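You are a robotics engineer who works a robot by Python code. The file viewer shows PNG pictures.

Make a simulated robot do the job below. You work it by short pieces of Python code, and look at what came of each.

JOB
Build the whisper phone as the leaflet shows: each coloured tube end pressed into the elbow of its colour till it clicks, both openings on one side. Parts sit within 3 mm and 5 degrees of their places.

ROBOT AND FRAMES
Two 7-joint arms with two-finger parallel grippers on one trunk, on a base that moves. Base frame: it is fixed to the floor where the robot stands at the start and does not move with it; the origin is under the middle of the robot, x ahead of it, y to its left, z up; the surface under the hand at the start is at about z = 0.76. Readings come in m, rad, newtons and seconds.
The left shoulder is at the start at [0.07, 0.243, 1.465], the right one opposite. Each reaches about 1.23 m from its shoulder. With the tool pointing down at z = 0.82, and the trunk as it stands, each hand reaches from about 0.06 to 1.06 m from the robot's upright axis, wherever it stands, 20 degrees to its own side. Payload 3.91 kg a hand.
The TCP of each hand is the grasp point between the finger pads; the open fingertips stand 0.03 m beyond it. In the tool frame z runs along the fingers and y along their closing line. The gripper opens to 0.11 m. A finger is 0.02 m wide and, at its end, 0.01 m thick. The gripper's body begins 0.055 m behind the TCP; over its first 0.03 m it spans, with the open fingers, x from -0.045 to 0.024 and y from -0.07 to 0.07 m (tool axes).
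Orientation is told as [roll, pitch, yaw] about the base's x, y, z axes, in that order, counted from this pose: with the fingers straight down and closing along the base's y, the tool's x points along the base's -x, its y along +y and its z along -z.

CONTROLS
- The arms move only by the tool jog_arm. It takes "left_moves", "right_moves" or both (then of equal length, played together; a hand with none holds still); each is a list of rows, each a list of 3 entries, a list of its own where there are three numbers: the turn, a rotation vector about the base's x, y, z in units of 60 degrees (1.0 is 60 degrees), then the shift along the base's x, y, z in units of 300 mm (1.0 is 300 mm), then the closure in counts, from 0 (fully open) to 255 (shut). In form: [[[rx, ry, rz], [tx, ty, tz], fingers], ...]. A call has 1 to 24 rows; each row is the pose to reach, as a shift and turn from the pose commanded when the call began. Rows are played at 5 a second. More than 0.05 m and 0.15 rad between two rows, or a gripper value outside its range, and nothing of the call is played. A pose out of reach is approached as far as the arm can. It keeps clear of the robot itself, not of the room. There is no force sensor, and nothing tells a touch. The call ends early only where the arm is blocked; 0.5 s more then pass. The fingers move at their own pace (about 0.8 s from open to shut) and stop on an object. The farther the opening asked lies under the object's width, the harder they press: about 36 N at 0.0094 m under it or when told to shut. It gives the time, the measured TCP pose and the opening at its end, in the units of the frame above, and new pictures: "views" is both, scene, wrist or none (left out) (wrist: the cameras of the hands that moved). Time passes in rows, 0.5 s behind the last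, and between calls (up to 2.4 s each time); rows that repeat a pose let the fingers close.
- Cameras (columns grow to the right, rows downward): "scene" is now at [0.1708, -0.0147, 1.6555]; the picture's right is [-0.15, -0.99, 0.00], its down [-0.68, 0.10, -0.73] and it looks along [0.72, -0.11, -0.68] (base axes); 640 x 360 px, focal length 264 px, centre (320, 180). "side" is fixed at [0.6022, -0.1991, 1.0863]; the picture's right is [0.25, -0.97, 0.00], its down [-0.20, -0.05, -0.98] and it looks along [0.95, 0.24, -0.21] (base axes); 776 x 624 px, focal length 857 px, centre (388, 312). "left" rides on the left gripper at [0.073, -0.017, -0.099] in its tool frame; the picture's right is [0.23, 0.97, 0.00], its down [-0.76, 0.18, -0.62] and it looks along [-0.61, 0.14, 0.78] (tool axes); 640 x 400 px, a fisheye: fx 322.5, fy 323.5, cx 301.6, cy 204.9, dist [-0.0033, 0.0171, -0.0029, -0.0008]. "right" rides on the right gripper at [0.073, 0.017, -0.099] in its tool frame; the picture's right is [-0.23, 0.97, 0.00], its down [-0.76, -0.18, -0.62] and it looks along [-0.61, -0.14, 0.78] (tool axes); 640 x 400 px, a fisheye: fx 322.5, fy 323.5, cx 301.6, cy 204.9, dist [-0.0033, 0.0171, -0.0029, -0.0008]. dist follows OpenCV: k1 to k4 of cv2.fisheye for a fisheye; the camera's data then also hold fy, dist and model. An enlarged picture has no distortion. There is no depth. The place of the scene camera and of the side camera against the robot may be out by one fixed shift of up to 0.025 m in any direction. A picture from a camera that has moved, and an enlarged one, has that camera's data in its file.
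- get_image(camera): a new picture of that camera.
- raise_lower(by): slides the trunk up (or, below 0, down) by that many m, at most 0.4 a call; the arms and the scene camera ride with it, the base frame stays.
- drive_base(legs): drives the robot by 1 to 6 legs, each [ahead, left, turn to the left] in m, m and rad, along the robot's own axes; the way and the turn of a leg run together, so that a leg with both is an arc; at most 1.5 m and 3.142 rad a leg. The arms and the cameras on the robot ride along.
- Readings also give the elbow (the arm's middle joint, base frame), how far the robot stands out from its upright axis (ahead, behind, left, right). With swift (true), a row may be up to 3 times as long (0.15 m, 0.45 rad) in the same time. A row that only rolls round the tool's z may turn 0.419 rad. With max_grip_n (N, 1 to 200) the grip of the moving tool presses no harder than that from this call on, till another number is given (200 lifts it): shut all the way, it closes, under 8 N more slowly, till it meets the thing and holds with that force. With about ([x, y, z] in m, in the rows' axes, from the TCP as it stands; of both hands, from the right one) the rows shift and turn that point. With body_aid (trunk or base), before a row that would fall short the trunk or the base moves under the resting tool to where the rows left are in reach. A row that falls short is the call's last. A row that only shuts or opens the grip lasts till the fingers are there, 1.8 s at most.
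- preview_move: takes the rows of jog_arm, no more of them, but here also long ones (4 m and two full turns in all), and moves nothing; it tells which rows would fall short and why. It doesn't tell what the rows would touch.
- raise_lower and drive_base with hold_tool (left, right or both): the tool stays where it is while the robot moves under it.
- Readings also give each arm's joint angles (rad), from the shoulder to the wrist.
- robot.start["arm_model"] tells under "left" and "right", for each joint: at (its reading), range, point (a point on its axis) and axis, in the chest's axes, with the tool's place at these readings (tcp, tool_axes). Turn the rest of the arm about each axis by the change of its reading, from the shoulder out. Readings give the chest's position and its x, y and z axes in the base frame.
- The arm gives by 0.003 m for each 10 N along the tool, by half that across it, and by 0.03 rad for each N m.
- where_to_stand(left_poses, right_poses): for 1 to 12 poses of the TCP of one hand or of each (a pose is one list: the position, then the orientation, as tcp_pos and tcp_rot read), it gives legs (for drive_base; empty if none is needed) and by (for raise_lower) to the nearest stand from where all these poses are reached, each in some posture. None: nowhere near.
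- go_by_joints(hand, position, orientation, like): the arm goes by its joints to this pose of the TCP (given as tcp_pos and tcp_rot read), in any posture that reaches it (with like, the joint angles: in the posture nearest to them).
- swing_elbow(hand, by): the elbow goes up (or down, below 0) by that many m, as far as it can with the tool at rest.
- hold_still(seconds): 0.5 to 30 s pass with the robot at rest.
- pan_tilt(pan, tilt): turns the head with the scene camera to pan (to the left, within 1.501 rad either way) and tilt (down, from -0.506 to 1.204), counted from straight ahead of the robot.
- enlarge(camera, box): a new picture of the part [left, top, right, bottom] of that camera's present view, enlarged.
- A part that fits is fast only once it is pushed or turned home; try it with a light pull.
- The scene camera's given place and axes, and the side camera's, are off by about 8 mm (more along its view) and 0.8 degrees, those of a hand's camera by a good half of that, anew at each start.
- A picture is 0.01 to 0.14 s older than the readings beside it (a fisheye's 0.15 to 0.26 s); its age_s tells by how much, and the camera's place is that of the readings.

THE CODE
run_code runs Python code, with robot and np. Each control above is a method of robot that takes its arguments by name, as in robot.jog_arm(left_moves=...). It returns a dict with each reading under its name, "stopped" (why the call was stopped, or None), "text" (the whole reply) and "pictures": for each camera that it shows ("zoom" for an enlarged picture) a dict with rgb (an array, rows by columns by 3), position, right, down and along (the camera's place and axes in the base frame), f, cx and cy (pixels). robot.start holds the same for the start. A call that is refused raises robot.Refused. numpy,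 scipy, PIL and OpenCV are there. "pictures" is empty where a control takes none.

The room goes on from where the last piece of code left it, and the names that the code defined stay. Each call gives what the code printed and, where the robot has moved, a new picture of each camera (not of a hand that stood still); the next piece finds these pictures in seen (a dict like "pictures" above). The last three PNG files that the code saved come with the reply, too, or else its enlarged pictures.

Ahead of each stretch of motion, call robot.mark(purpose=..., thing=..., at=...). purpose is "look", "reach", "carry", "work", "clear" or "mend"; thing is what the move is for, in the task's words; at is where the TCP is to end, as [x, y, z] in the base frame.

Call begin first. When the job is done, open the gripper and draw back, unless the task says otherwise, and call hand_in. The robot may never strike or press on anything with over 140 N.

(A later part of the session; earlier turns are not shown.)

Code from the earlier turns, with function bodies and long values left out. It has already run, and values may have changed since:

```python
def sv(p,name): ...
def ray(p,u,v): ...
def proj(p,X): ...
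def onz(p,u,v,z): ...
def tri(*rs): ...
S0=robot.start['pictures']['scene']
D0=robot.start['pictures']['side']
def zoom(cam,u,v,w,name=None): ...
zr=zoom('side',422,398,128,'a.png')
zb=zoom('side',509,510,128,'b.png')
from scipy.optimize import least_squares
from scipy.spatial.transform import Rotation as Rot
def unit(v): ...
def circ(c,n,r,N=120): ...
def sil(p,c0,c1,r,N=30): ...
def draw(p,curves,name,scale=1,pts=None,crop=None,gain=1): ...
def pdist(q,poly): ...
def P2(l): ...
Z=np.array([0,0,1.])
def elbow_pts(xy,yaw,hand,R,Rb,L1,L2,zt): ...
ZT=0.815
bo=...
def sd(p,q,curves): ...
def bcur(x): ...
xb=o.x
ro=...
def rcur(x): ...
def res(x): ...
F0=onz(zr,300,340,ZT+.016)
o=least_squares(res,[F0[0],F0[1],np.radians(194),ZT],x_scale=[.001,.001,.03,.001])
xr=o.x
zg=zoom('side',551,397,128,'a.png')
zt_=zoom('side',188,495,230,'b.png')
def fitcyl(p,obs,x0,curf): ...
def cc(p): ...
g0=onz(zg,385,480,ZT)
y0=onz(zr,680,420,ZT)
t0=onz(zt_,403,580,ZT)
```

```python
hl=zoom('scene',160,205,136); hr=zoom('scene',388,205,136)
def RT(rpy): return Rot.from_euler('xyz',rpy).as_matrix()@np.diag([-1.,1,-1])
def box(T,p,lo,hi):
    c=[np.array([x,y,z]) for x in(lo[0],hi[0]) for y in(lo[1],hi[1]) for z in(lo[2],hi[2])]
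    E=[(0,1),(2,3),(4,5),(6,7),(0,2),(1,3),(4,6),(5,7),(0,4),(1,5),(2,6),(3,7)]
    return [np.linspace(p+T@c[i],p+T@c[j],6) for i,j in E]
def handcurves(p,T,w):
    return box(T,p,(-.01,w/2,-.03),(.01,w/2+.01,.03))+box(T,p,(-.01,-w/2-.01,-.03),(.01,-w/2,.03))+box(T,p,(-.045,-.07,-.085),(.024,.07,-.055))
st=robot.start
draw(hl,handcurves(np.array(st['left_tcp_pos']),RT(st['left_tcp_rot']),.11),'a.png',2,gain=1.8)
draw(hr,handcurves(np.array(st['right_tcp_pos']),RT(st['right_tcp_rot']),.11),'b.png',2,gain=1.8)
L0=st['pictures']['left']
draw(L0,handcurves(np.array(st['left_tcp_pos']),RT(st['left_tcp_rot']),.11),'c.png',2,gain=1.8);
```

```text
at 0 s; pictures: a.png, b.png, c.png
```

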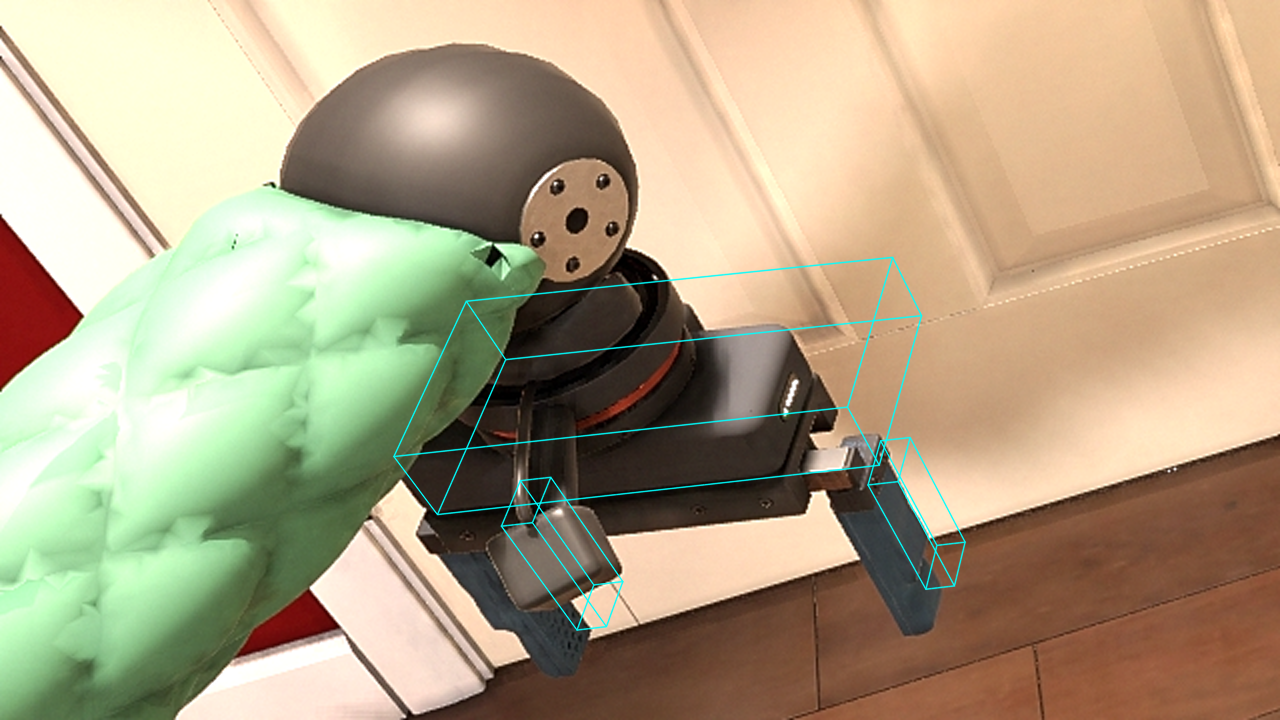

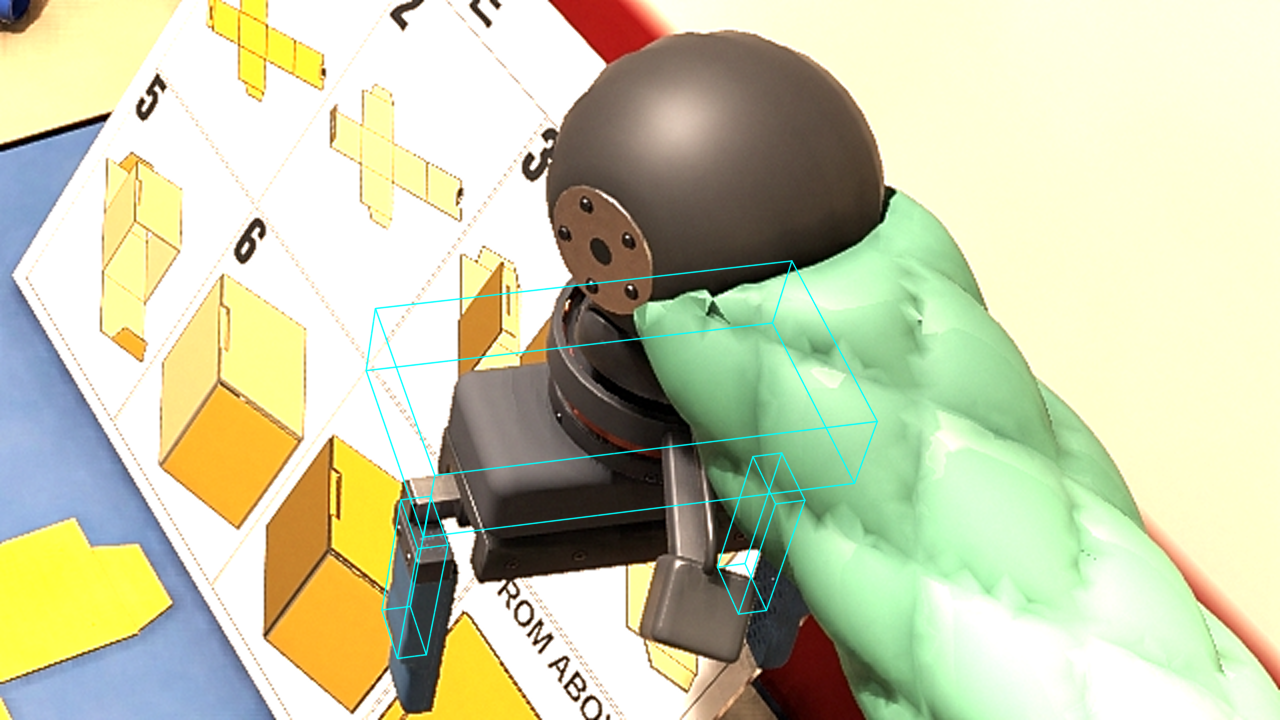

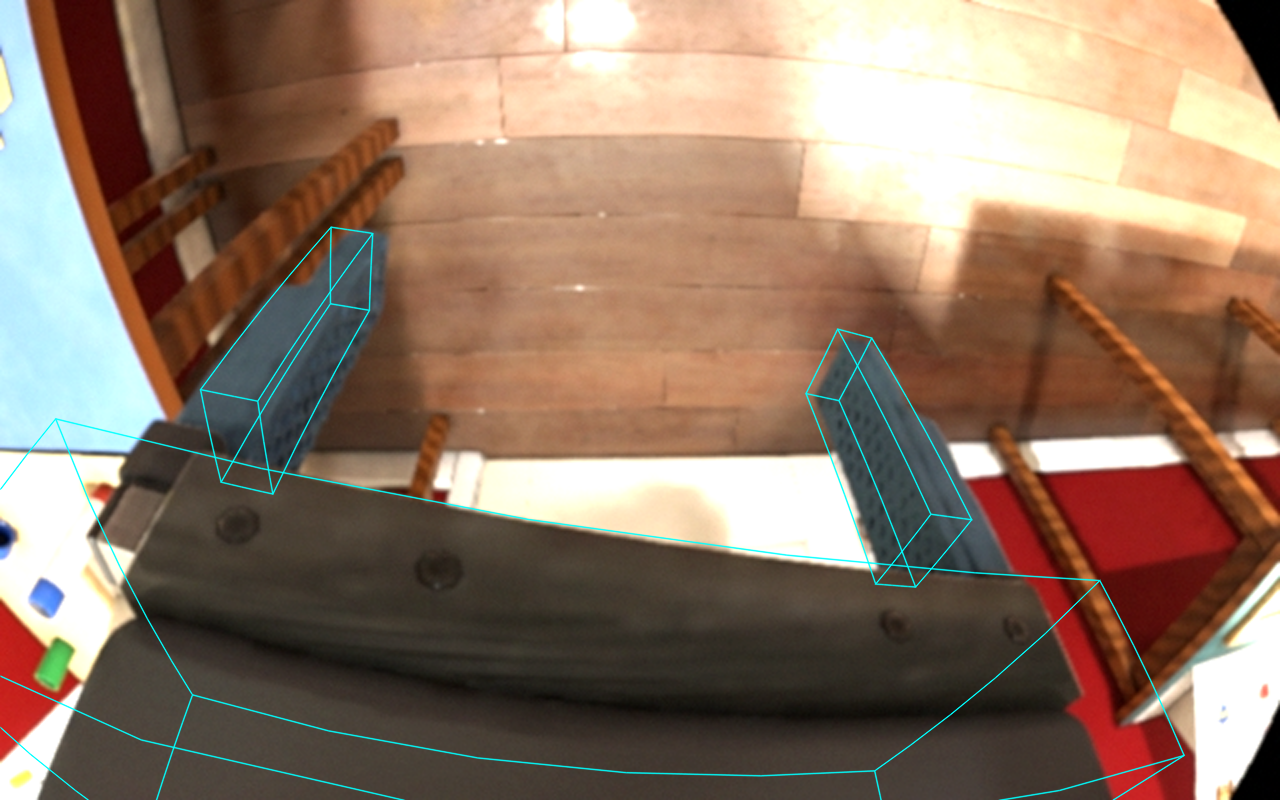

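```python
AM=robot.start['arm_model']
def rv(a,t):
    K=np.array([[0,-a[2],a[1]],[a[2],0,-a[0]],[-a[1],a[0],0]]); return np.eye(3)+np.sin(t)*K+(1-np.cos(t))*K@K
ARM={h:dict(at=np.array(AM[h]['at']),rng=np.array(AM[h]['range']),pt=np.array(AM[h]['point']),ax=np.array([unit(v) for v in AM[h]['axis']]),tcp=np.array(AM[h]['tcp']),T=Rot.from_matrix(np.array(AM[h]['tool_axes']).T).as_matrix()) for h in('left','right')}
def fk(h,q):
    A=ARM[h]; R=np.eye(3); t=np.zeros(3); P=[];X=[]
    for i in range(7):
        P.append(R@A['pt'][i]+t); X.append(R@A['ax'][i])
        Ri=rv(A['ax'][i],q[i]-A['at'][i]); t=t+R@(A['pt'][i]-Ri@A['pt'][i]); R=R@Ri
    return R@A['tcp']+t,R@A['T'],np.array(P),np.array(X)
def ik(h,p,T,q0,n=60,qref=None):
    q=np.array(q0,float); lo,hi=ARM[h]['rng'].T
    for _ in range(n):
        x,R,P,X=fk(h,q); e=np.r_[p-x,0.3*Rot.from_matrix(T@R.T).as_rotvec()]
        if np.linalg.norm(e)<2e-4 and (qref is None or _>25): break
        J=np.r_[np.cross(X,x-P).T,0.3*X.T]
        Ji=J.T@np.linalg.inv(J@J.T+1e-4*np.eye(6)); dq=Ji@e
        if qref is not None and _<25: dq+=0.3*(np.eye(7)-Ji@J)@(qref-q)
        dq*=min(1,0.4/max(np.abs(dq).max(),1e-9)); q=np.clip(q+dq,lo+.01,hi-.01)
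    return q,np.linalg.norm(e)
x,R,P,X=fk('left',st['left_joint angles']); CA=np.array(st['chest axes']).T
print(CA@x+st['chest position'],st['left_tcp_pos'], CA@P[3]+st['chest position'],st['left_elbow'])
for h in('left','right'):
    x,R,P,X=fk(h,np.zeros(7)); print(h,x,R,P,X,sep='\n')
print(robot.where_to_stand(left_poses=[[1.40,-0.02,0.85,0,0,0.25]],right_poses=[[1.40,-0.16,0.87,0,0,-1.3],[1.06,0.04,0.92,0,0,-1.0]])['text'])
```

```text
[0.7783 0.3943 0.9502] [0.7861, 0.3964, 0.9428] [0.3141 0.5841 1.1235] [0.3152, 0.5856, 1.1205]
left
[ 0.0682  0.2421 -1.2285]
[[-1.     -0.      0.0078]
 [-0.      1.      0.001 ]
 [-0.0078  0.001  -1.    ]]
[[ 0.0587  0.1544  0.0014]
 [ 0.0587  0.241   0.0014]
 [ 0.0599  0.2412 -0.1608]
 [ 0.1     0.2415 -0.539 ]
 [ 0.064   0.2416 -0.6991]
 [ 0.0667  0.2419 -1.0385]
 [ 0.0671  0.242  -1.0935]]
[[ 0.     -1.     -0.001 ]
 [ 1.      0.      0.0077]
 [-0.0077 -0.0009  1.    ]
 [-0.0001 -1.     -0.0009]
 [-0.0077 -0.0009  1.    ]
 [-0.0001 -1.     -0.0009]
 [-0.0078 -0.001   1.    ]]
right
[ 0.068  -0.2426 -1.229 ]
[[-1.      0.0002  0.0076]
 [ 0.0002  1.      0.0011]
 [-0.0076  0.0011 -1.    ]]
[[ 0.0587 -0.1573  0.001 ]
 [ 0.0587 -0.244   0.001 ]
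 [ 0.0599 -0.2438 -0.1613]
 [ 0.0999 -0.2434 -0.5395]
 [ 0.064  -0.2433 -0.6996]
 [ 0.0665 -0.2429 -1.039 ]
 [ 0.0669 -0.2429 -1.094 ]]
[[ 0.     -1.     -0.001 ]
 [-1.     -0.     -0.0077]
 [ 0.0077  0.001  -1.    ]
 [-0.0001 -1.     -0.001 ]
 [ 0.0076  0.001  -1.    ]
 [-0.0001 -1.     -0.0011]
 [ 0.0076  0.0011 -1.    ]]
legs: [[0.675, 0.225, 0.0], [0.0, 0.0, -0.262]]
by: -0.1
at 0 s; pictures: scene, side
```

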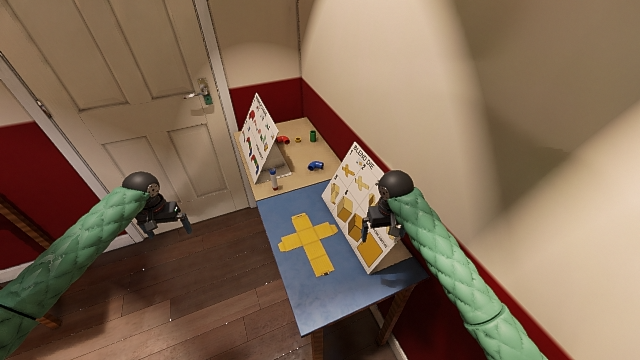

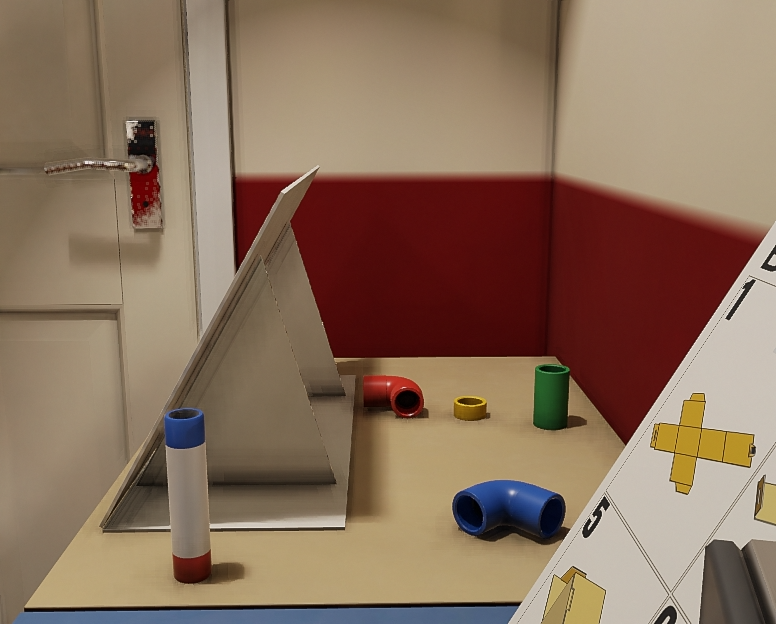

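```python
AL=np.radians(14.2); U=np.array([np.cos(AL),np.sin(AL),0]); V=np.array([-np.sin(AL),np.cos(AL),0]); RU=np.c_[U,V,Z]
def uv(X): return np.array(X)@RU
def W(u,v,z): return RU@np.array([u,v,z])
zc=zoom('scene',312,100,130,'a.png'); zd=zoom('side',290,340,420,'b.png')
X,e=tri(ray(S0,301,77),ray(D0,553,176)); print(uv(X),e)
for q in [(301,77),(340,119),(383,165),(470,260),(545,355)]: print(uv(onz(S0,*q,X[2])))
for q in [(553,176),(660,206),(750,234)]: print(uv(onz(D0,*q,X[2])))
```

```text
[ 1.6399 -0.5536  1.0318] [0.0026, 0.0026]
[ 1.6417 -0.5567  1.0318]
[ 1.1184 -0.5584  1.0318]
[ 0.7615 -0.5605  1.0318]
[ 0.3433 -0.5587  1.0318]
[ 0.1224 -0.5352  1.0318]
[ 1.6216 -0.5477  1.0318]
[ 1.1791 -0.5444  1.0318]
[ 0.9999 -0.5376  1.0318]
at 0 s; pictures: a.png, b.png
```

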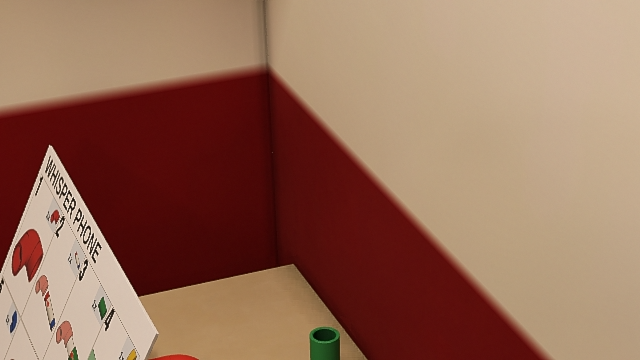

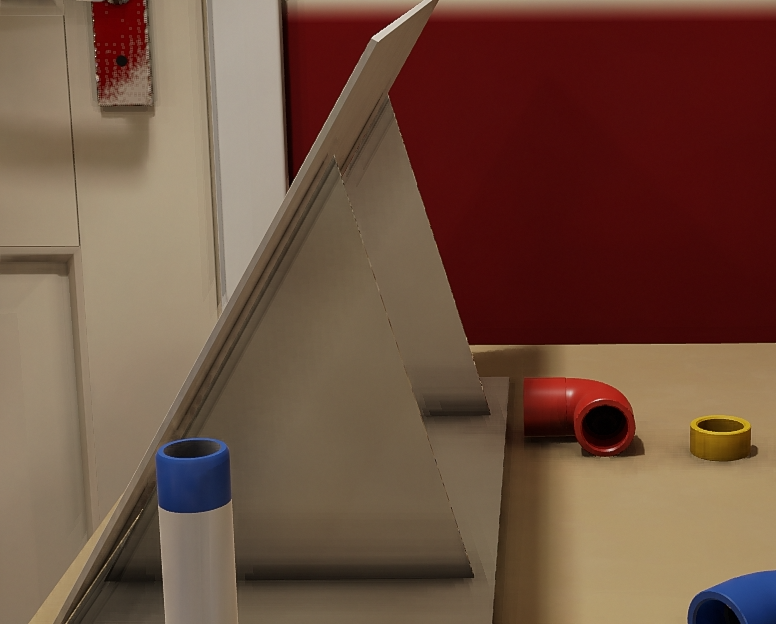

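```python
f1=zoom('left',150,175,230); f2=zoom('left',450,230,230); f3=zoom('right',450,165,230)
pl=np.array(st['left_tcp_pos']);Tl=RT(st['left_tcp_rot'])
draw(f1,handcurves(pl,Tl,.11)[:24],'a.png',2,gain=2);draw(f2,handcurves(pl,Tl,.11)[:24],'b.png',2,gain=2)
draw(f3,handcurves(np.array(st['right_tcp_pos']),RT(st['right_tcp_rot']),.11)[:24],'c.png',2,gain=2);
print({k:v for k,v in f1.items() if k!='rgb'})
```

```text
{'position': array([0.7141, 0.3789, 1.0404]), 'right': array([-0.2256,  0.9742,  0.0006]), 'down': array([0.7628, 0.1763, 0.622 ]), 'along': array([ 0.6059,  0.1407, -0.783 ]), 'f': 631.1, 'cx': 712.0, 'cy': 401.6, 'age_s': 0.228}
at 0 s; pictures: a.png, b.png, c.png
```

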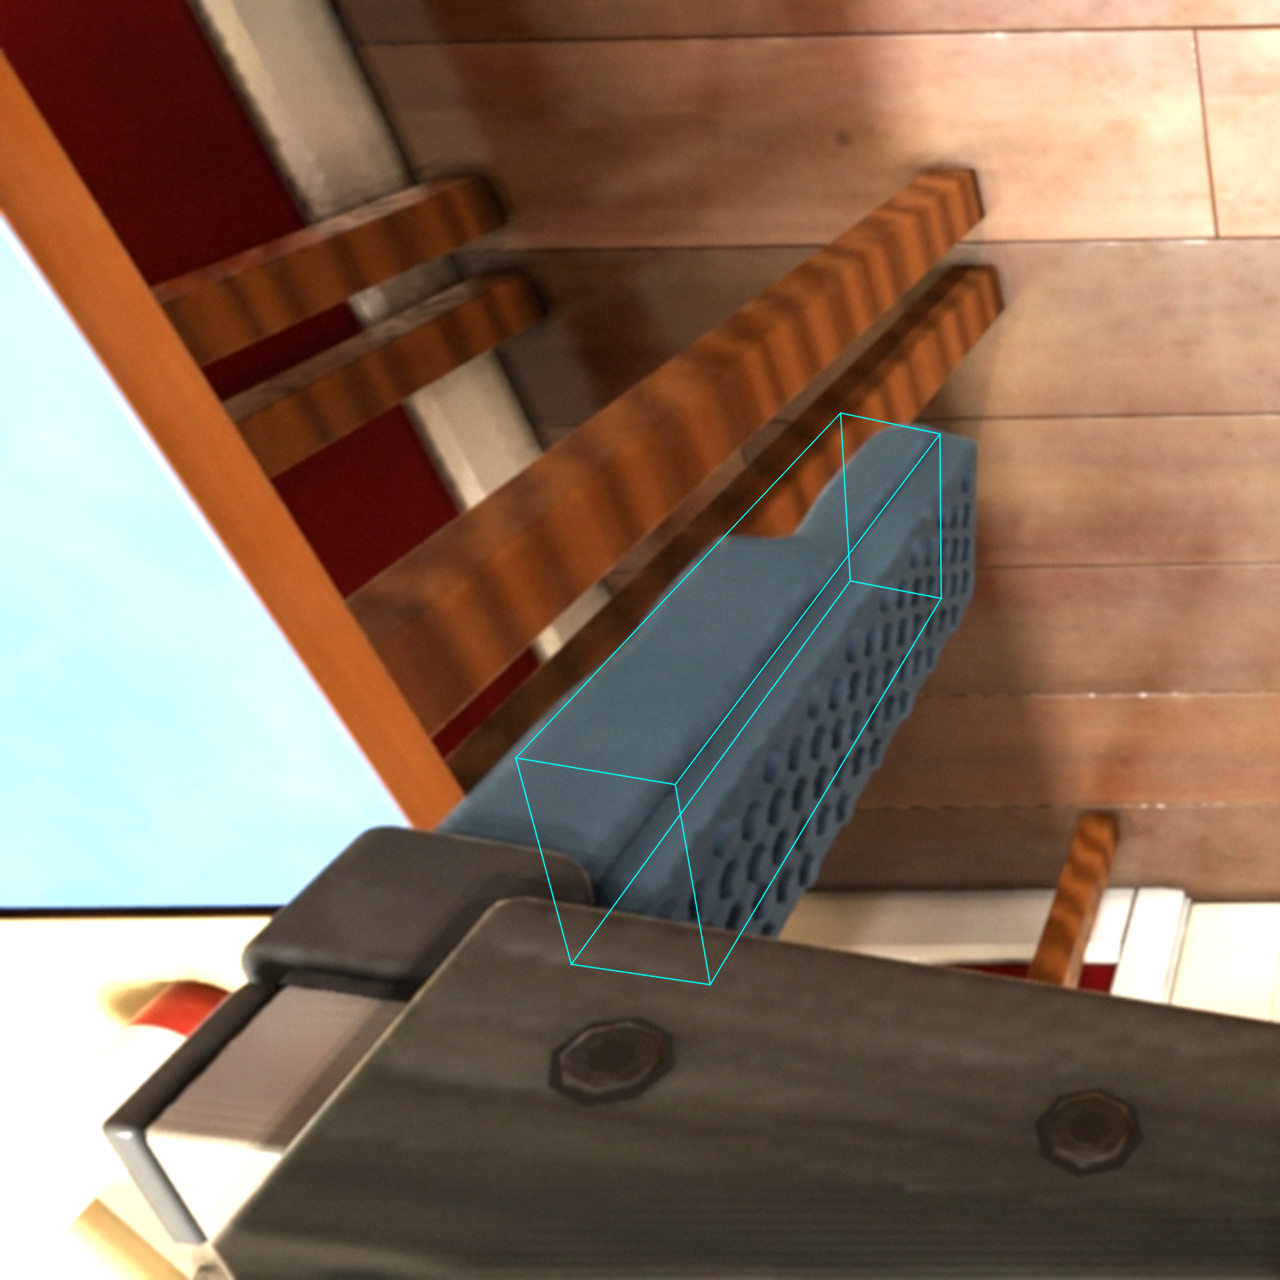

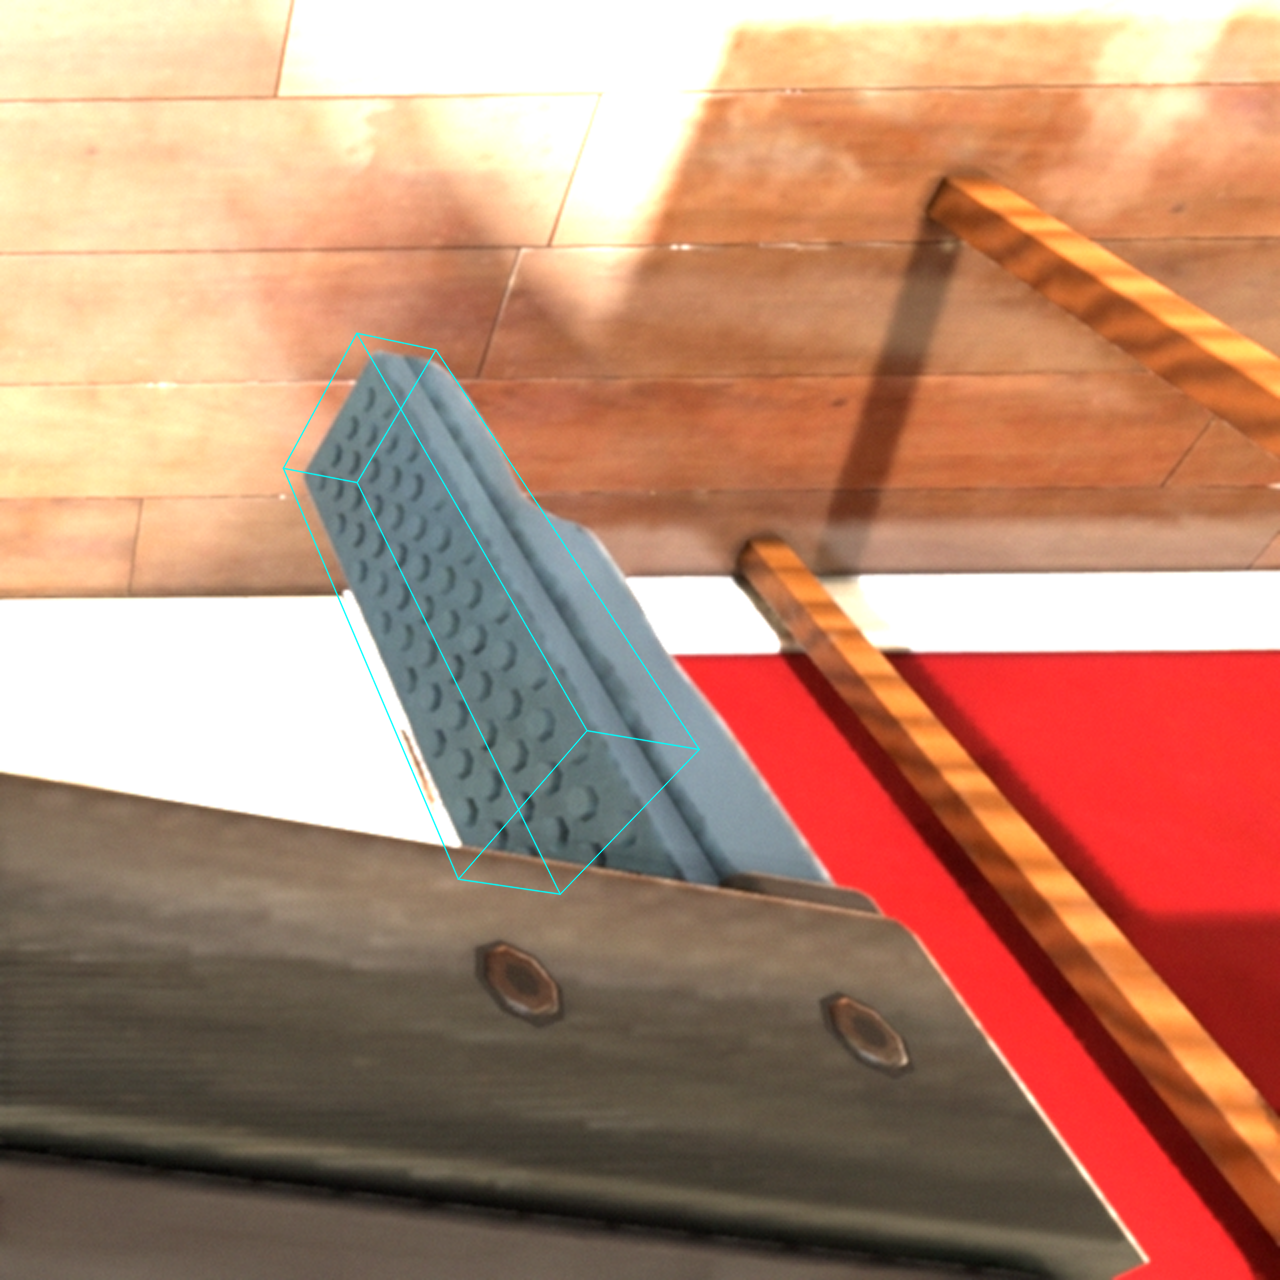

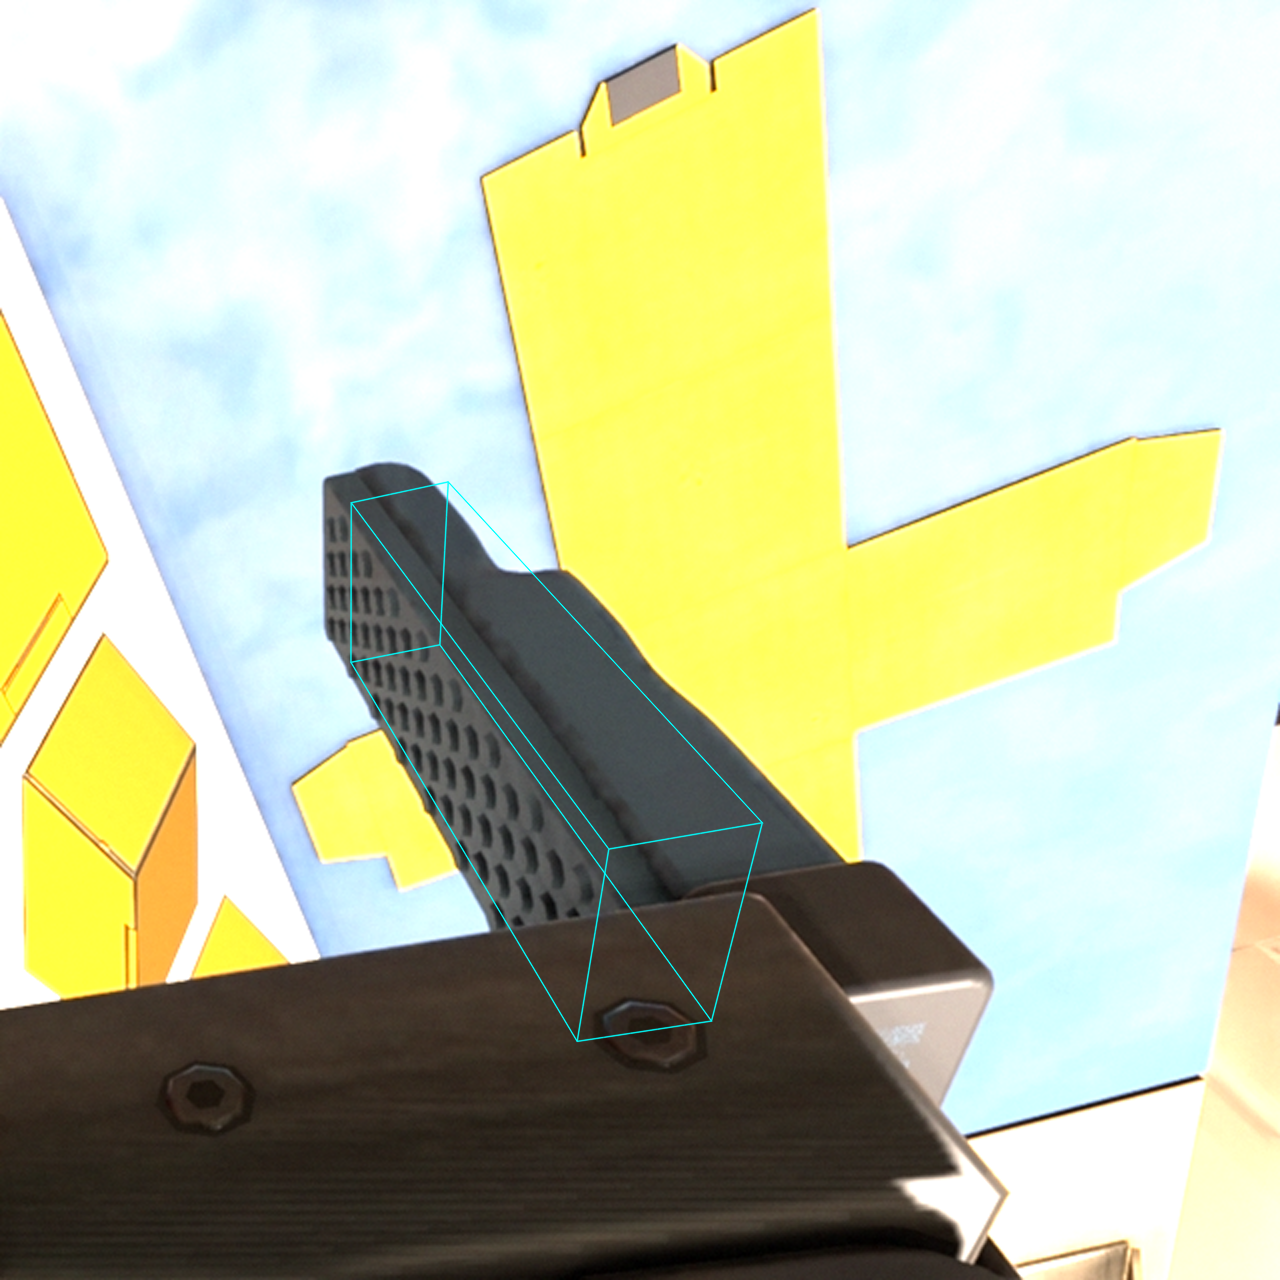

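```python
# everything here in table frame (u,v,z)
def quad(a,b,c,d,s=0.012):
    a,b,c,d=map(np.array,(a,b,c,d)); n=int(np.linalg.norm(b-a)/s)+2; m=int(max(np.linalg.norm(d-a),np.linalg.norm(c-b))/s)+2
    return np.array([(1-t)*((1-r)*a+r*b)+t*((1-r)*d+r*c) for r in np.linspace(0,1,n) for t in np.linspace(0,1,m)])
from scipy.spatial import cKDTree
def build(du=0.015,dv=0,dz=0):
    global OB,OFF
    OFF=np.array([du,dv,dz])
    pts=[quad((1.085,-.143,.815),(1.5,-.143,.815),(1.5,-.266,1.047),(1.085,-.266,1.047)),
     quad((1.162,-.15,.815),(1.162,-.30,.815),(1.162,-.243,1.0),(1.162,-.243,1.0)),quad((1.393,-.15,.815),(1.393,-.30,.815),(1.393,-.243,1.0),(1.393,-.243,1.0)),
     quad((.52,-.39,.76),(.95,-.39,.76),(.95,-.52,1.0),(.52,-.52,1.0)),
     quad((.985,-.125,.815),(1.56,-.125,.815),(1.56,-.55,.815),(.985,-.55,.815),.02),quad((.42,-.105,.76),(.985,-.105,.76),(.985,-.55,.76),(.42,-.55,.76),.02),
     quad((1.58,-.03,1.04),(1.58,.12,1.04),(1.64,.12,1.04),(1.64,-.03,1.04))]
    OB=cKDTree(np.vstack(pts)+OFF)
build()
def dist(P): return np.minimum(OB.query(P)[0],np.minimum(P[:,1]+.553-OFF[1],1.64+OFF[0]-P[:,0]))
def boxpts(lo,hi,n=(4,6,3)): return np.array([[x,y,z] for x in np.linspace(lo[0],hi[0],n[0]) for y in np.linspace(lo[1],hi[1],n[1]) for z in np.linspace(lo[2],hi[2],n[2])])
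BODY=boxpts((-.045,-.057,-.105),(.024,.057,-.055))
def hand_spheres(h,p,T):
    cy=-.017 if h=='left' else .017
    P=np.vstack([BODY,[[.08,cy,-.108],[.06,cy,-.135],[0,0,-.125],[0,0,-.15],[0,0,-.19]]]); r=np.r_[np.zeros(len(BODY)),.022,.012,.042,.04,.05]
    return p+P@T.T,r
def chest(base,dz=0):
    Rb=rv(Z,base[2]); return np.array([base[0],base[1],1.4648+dz])+Rb@np.array([.0105,0,0]),Rb@CA
def arm_spheres(h,q,base,dz=0):
    c,Rc=chest(base,dz); x,R,P,X=fk(h,q); P=P@Rc.T+c
    return np.vstack([np.linspace(P[1],P[3],10),np.linspace(P[3],P[5],16)]),np.r_[np.full(10,.07),np.linspace(.07,.05,16)],P
def ikall(h,p,T,base,dz=0,n=24):
    # analytic-ish sweep over the swivel
    c,Rc=chest(base,dz); pc=Rc.T@(p-c); Tc=Rc.T@T; out=[]
    x0,R0,P0,X0=fk(h,np.zeros(7)); S=P0[1]; l1=np.linalg.norm(P0[3]-S); l2=np.linalg.norm(P0[5]-P0[3]); w=pc-Tc[:,2]*.19; d=np.linalg.norm(w-S)
    if d>l1+l2-.005: return out
    a=(l1*l1-l2*l2+d*d)/(2*d); rr=np.sqrt(max(l1*l1-a*a,0)); e=(w-S)/d; dn=unit(-Z+e*e[2]); o=np.cross(e,dn)*(1 if h=='left' else -1)
    sg=1 if h=='left' else -1
    if o@np.cross(Z,e)*sg<0: o=-o
    for sw in np.radians(np.arange(-10,151,10)):
        E=S+e*a+rr*(np.cos(sw)*dn+np.sin(sw)*o)
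        # shoulder frame
        def frame(S,E,Wp):
            z=unit(E-S); y=unit(np.cross(z,Wp-E)); return np.c_[np.cross(y,z),y,z]
        lo,hi=0.03,2.6
        for _ in range(25):
            q4=(lo+hi)/2; w4=P0[3]+rv(X0[3],q4)@(P0[5]-P0[3])
            if np.linalg.norm(w4-S)>d: lo=q4
            else: hi=q4
        Rs=frame(S,E,w)@frame(S,P0[3],w4).T
        B=np.c_[X0[0],X0[1],X0[2]]; s3=np.sign(np.linalg.det(B)); B=B*np.array([1,1,s3]); B=Rot.from_matrix(B).as_matrix()
        an=Rot.from_matrix(B.T@Rs@B).as_euler('XYZ'); c1=[an,np.array([an[0]+np.pi,np.pi-an[1],an[2]+np.pi])]
        Rw=(Rs@rv(X0[3],q4)).T@Tc@R0.T
        B2=Rot.from_matrix(np.c_[np.cross(X0[5],X0[4]),X0[5],X0[4]]).as_matrix(); bn=Rot.from_matrix(B2.T@Rw@B2).as_euler('ZYZ'); s7=np.sign(X0[6]@X0[4])
        for A1 in c1:
            for b_ in (bn,np.array([bn[0]+np.pi,-bn[1],bn[2]+np.pi])):
                q=np.r_[A1[0],A1[1],A1[2]*s3,q4,b_[0],b_[1],b_[2]*s7]; q=(q+np.pi)%(2*np.pi)-np.pi
                mg=np.minimum(q-ARM[h]['rng'][:,0],ARM[h]['rng'][:,1]-q).min()
                if mg>0 and q[5]<0.3: out.append((round(np.degrees(sw)),q,mg))
    return out
def evalp(h,p,T,base,dz=0):
    r=[]
    for sw,q,mg in ikall(h,p,T,base,dz):
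        P,rad,J=arm_spheres(h,q,base,dz); r.append((sw,q,mg,(dist(P)-rad).min(),J[3]))
    return r
def tool(z,x):
    z=unit(z); x=unit(np.array(x,float)-z*(z@np.array(x,float))); return np.c_[x,np.cross(z,x),z]
eu,ev=np.array([1.,0,0]),np.array([0,1.,0]); cs=lambda d:np.cos(np.radians(d)); sn=lambda d:np.sin(np.radians(d))
def elbow_grasp(F,s,m,up,lean,xs):
    c=F-s*.0373+m*.032; z=-up*cs(lean)+m*sn(lean); return c-z*.019,tool(z,m*xs)
def cylg(c,A,ld,lean):
    z=-A*cs(lean)-ld*sn(lean); return c-z*.015,tool(z,ld)
Fr=np.array([1.325,-.36,.831])+OFF; Fb=np.array([1.08,-.396,.831])+OFF; sb=np.array([-.68,.733,0]); mb=np.cross(Z,sb)
def keyposes(al=15,al2=75,xs=1,P=np.array([.92,-.26,.92])):
    A=np.array([0,-sn(al),cs(al)]); up=np.cross(-eu,A); A2=np.array([0,-sn(al2),cs(al2)]); up2=np.cross(-eu,A2); P2_=np.array([.90,-.22,.92])
    K={'Lred':elbow_grasp(Fr,-eu,ev,Z,20,xs),'Lhold':elbow_grasp(P,A,-eu,up,20,xs),'Lfin':elbow_grasp(P2_,A2,-eu,up2,20,xs),
     'Rtube':cylg(np.array([1.024,-.219,.905])+OFF,Z,-eu,15),'Rins':cylg(P+A*.11,A,up,15),'Rgreen':cylg(np.array([1.306,-.494,.855])+OFF,Z,ev,15),'Ryel':cylg(np.array([1.333,-.421,.83])+OFF,Z,ev,5),
     'Rblue':elbow_grasp(Fb,sb,mb,Z,0,1),'Rfin':elbow_grasp(P2_+A2*.07,-A2,-eu,up2,0,1)}
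    return K
K=keyposes()
for k,(p,T) in K.items():
    h='left' if k[0]=='L' else 'right'; P,r=hand_spheres(h,p,T); print(k,p,'hand clr',round((dist(P)-r).min(),3))
base=(.8,.28,np.radians(-50))
q=ikall('left',*K['Lred'],base)[0][1]; c,Rc=chest(base); print(c+Rc@fk('left',q)[0],K['Lred'][0])
q=ikall('right',*K['Ryel'],base)[0][1]; print(c+Rc@fk('right',q)[0],K['Ryel'][0],Rc@fk('right',q)[1]-K['Ryel'][1])
def report(base,K,dz=0,keys=None):
    print('base',base[:2],np.degrees(base[2]),dz)
    for k,(p,T) in K.items():
        if keys and k not in keys: continue
        h='left' if k[0]=='L' else 'right'; r=evalp(h,p,T,base,dz)
        print(' ',k,' '.join('%d:%.0f/%.1f'%(a[0],a[3]*1000,a[2]) for a in r))
for base in [(.8,.28,np.radians(-50)),(.9,.27,np.radians(-65)),(.75,.25,np.radians(-35))]: report(base,K)
```

```text
Lred [ 1.3773 -0.3345  0.8489] hand clr 0.037
Lhold [ 0.8945 -0.2331  0.8886] hand clr 0.049
Lfin [ 0.8745 -0.1793  0.9276] hand clr 0.148
Rtube [ 1.0351 -0.219   0.9195] hand clr 0.036
Rins [ 0.92   -0.2885  1.0413] hand clr 0.133
Rgreen [ 1.321  -0.4901  0.8695] hand clr 0.034
Ryel [ 1.348  -0.4197  0.8449] hand clr 0.058
Rblue [ 1.0969 -0.4451  0.85  ] hand clr 0.041
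Rfin [ 0.868  -0.3187  0.9661] hand clr 0.157
[ 1.3773 -0.3346  0.8488] [ 1.3773 -0.3345  0.8489]
[ 1.348  -0.4197  0.8449] [ 1.348  -0.4197  0.8449] [[-0.      0.     -0.0001]
 [ 0.     -0.     -0.    ]
 [-0.     -0.0001 -0.    ]]
base (0.8, 0.28) -50.0 0
  Lred -10:-48/0.1 0:-43/0.1 10:-40/0.1 20:-44/0.1 30:-49/0.1 40:-50/0.2 50:-48/0.2 60:-43/0.3 70:-35/0.3 80:-26/0.4 90:-17/0.5 100:-8/0.6 110:1/0.5 120:10/0.4 130:19/0.2 140:25/0.0
  Lhold -10:92/0.4 0:92/0.5 10:92/0.6 20:92/0.7 30:92/0.7 40:92/0.3 50:92/0.0 70:92/0.1 80:92/0.2 90:92/0.3 100:92/0.2 110:92/0.1 120:92/0.0
  Lfin -10:164/0.3 0:164/0.3 10:164/0.4 20:164/0.4 30:164/0.5 40:161/0.5 50:156/0.5 60:152/0.5 70:149/0.3 80:147/0.2 90:145/0.1 120:151/0.1 130:155/0.1 140:160/0.0
  Rtube -10:85/0.2 0:85/0.2 10:85/0.2 20:85/0.3 30:85/0.4 40:85/0.4 50:85/0.4 60:85/0.4 70:85/0.4 80:85/0.4 90:62/0.4 100:35/0.4 110:19/0.4 120:14/0.2 130:20/0.0
  Rins 50:209/0.1 60:196/0.2 70:149/0.2 80:108/0.2 90:74/0.2 100:48/0.2 110:32/0.2 120:25/0.1 140:39/0.1
  Rgreen -10:-56/0.2 0:-48/0.3 10:-31/0.4 20:-11/0.4 30:10/0.5 40:31/0.5 50:51/0.6 60:62/0.6 70:62/0.7 80:62/0.7 90:62/0.7 100:62/0.7 110:62/0.5 120:62/0.4 130:62/0.2 140:62/0.0
  Ryel -10:-53/0.2 0:-51/0.2 10:-51/0.3 20:-38/0.4 30:-21/0.5 40:-2/0.5 50:17/0.6 60:37/0.6 70:55/0.6 80:70/0.7 90:78/0.7 100:81/0.6 110:82/0.5 120:82/0.4 130:82/0.2 140:81/0.0
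  Rblue -10:52/0.2 0:58/0.2 10:58/0.2 20:58/0.2 30:58/0.3 40:58/0.3 50:58/0.4 60:58/0.5 70:58/0.6 80:58/0.7 90:58/0.8 100:41/0.8 110:28/0.5 120:23/0.3 130:25/0.1
  Rfin -10:204/0.2 0:187/0.1 10:169/0.1 20:152/0.1 30:153/0.1 40:180/0.2 50:204/0.2 60:204/0.2 70:204/0.2 80:161/0.2 90:116/0.2 100:78/0.2 110:49/0.2 120:29/0.1
base (0.9, 0.27) -65.0 0
  Lred 40:-47/0.1 50:-47/0.1 60:-50/0.2 70:-39/0.3 80:-28/0.4 90:-14/0.5 100:-1/0.6 110:13/0.5 120:26/0.4 130:35/0.2 140:44/0.0
  Lhold -10:92/0.5 0:92/0.6 10:92/0.6 20:92/0.4 30:92/0.2 40:92/0.0 70:92/0.1 80:92/0.2 90:92/0.3 100:92/0.2 110:92/0.1
  Lfin -10:164/0.3 0:164/0.4 10:163/0.4 20:157/0.5 30:149/0.5 40:140/0.4 50:133/0.3 60:117/0.2 70:120/0.0 100:119/0.1 110:125/0.3 120:134/0.2 130:144/0.1 140:153/0.0
  Rtube -10:85/0.2 0:85/0.2 10:85/0.2 20:85/0.3 30:85/0.3 40:85/0.4 50:85/0.4 60:85/0.4 70:85/0.4 80:85/0.4 90:85/0.4 100:84/0.4 110:61/0.3 120:48/0.2 130:46/0.0
  Rins 50:209/0.1 60:209/0.2 70:209/0.2 80:177/0.2 90:141/0.2 100:112/0.2 110:91/0.2 120:77/0.1
  Rgreen -10:-53/0.1 0:-56/0.2 10:-44/0.3 20:-27/0.3 30:-6/0.4 40:16/0.5 50:37/0.5 60:58/0.6 70:62/0.6 80:62/0.6 90:62/0.6 100:62/0.5 110:62/0.5 120:62/0.3 130:62/0.2 140:62/0.0
  Ryel -10:-50/0.1 0:-52/0.2 10:-55/0.2 20:-47/0.3 30:-34/0.4 40:-15/0.4 50:5/0.5 60:26/0.5 70:47/0.5 80:65/0.5 90:75/0.5 100:79/0.5 110:81/0.4 120:82/0.3 130:82/0.2 140:81/0.0
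  Rblue -10:37/0.2 0:56/0.2 10:58/0.2 20:58/0.2 30:58/0.3 40:58/0.3 50:58/0.4 60:58/0.5 70:58/0.6 80:58/0.7 90:58/0.8 100:58/0.7 110:58/0.5 120:52/0.3 130:51/0.1
  Rfin -10:204/0.2 0:199/0.1 10:188/0.1 20:180/0.1 30:176/0.2 40:189/0.2 50:204/0.3 60:204/0.3 70:204/0.3 80:204/0.3 90:192/0.3 100:150/0.3 110:115/0.3 120:88/0.1
base (0.75, 0.25) -35.0 0
  Lred -10:-39/0.0 0:-39/0.1 10:-37/0.1 20:-38/0.1 30:-38/0.2 40:-37/0.2 50:-34/0.2 60:-30/0.3 70:-26/0.3 80:-21/0.3 90:-16/0.3 100:-10/0.3 110:-5/0.2 120:0/0.2 130:6/0.2 140:10/0.0
  Lhold -10:92/0.4 0:92/0.5 10:92/0.6 20:92/0.6 30:92/0.7 40:92/0.7 50:92/0.3 70:92/0.0 80:92/0.2 90:92/0.4 100:92/0.2 110:92/0.1 120:92/0.0
  Lfin -10:165/0.2 0:164/0.3 10:164/0.3 20:164/0.4 30:164/0.5 40:164/0.6 50:164/0.6 60:162/0.6 70:160/0.5 80:158/0.4 90:157/0.3 100:156/0.2 110:157/0.1 130:161/0.1
  Rtube -10:85/0.2 0:85/0.2 10:85/0.3 20:85/0.3 30:85/0.3 40:85/0.3 50:85/0.3 60:85/0.3 70:81/0.3 80:35/0.3 90:-1/0.3 100:-26/0.3 110:-39/0.3 120:-41/0.1
  Rins 50:182/0.1 60:142/0.1 70:91/0.1 80:47/0.1 90:11/0.1 100:-16/0.1 110:-33/0.1 130:-36/0.1 140:-21/0.1 150:4/0.1
  Rgreen -10:-51/0.3 0:-33/0.4 10:-12/0.4 20:10/0.4 30:32/0.4 40:54/0.5 50:62/0.5 60:62/0.6 70:62/0.6 80:51/0.7 90:36/0.8 100:27/0.8 110:26/0.6 120:31/0.4 130:43/0.2 140:61/0.0
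  Ryel -10:-51/0.3 0:-52/0.4 10:-35/0.4 20:-16/0.4 30:2/0.4 40:23/0.5 50:43/0.5 60:63/0.6 70:80/0.6 80:70/0.7 90:56/0.8 100:48/0.8 110:47/0.6 120:53/0.4 130:66/0.2 140:86/0.0
  Rblue -10:58/0.2 0:58/0.2 10:58/0.2 20:58/0.2 30:58/0.3 40:58/0.3 50:57/0.4 60:52/0.5 70:50/0.6 80:31/0.7 90:2/0.8 100:-19/0.9 110:-32/0.6 120:-37/0.3 130:-33/0.1
  Rfin -10:204/0.2 0:186/0.1 10:164/0.1 20:146/0.1 30:153/0.1 40:187/0.2 50:204/0.2 60:204/0.2 70:157/0.2 80:102/0.2 90:54/0.2 100:14/0.2 110:-17/0.2 120:-36/0.1
at 0 s; pictures: none, as the robot has not moved
```

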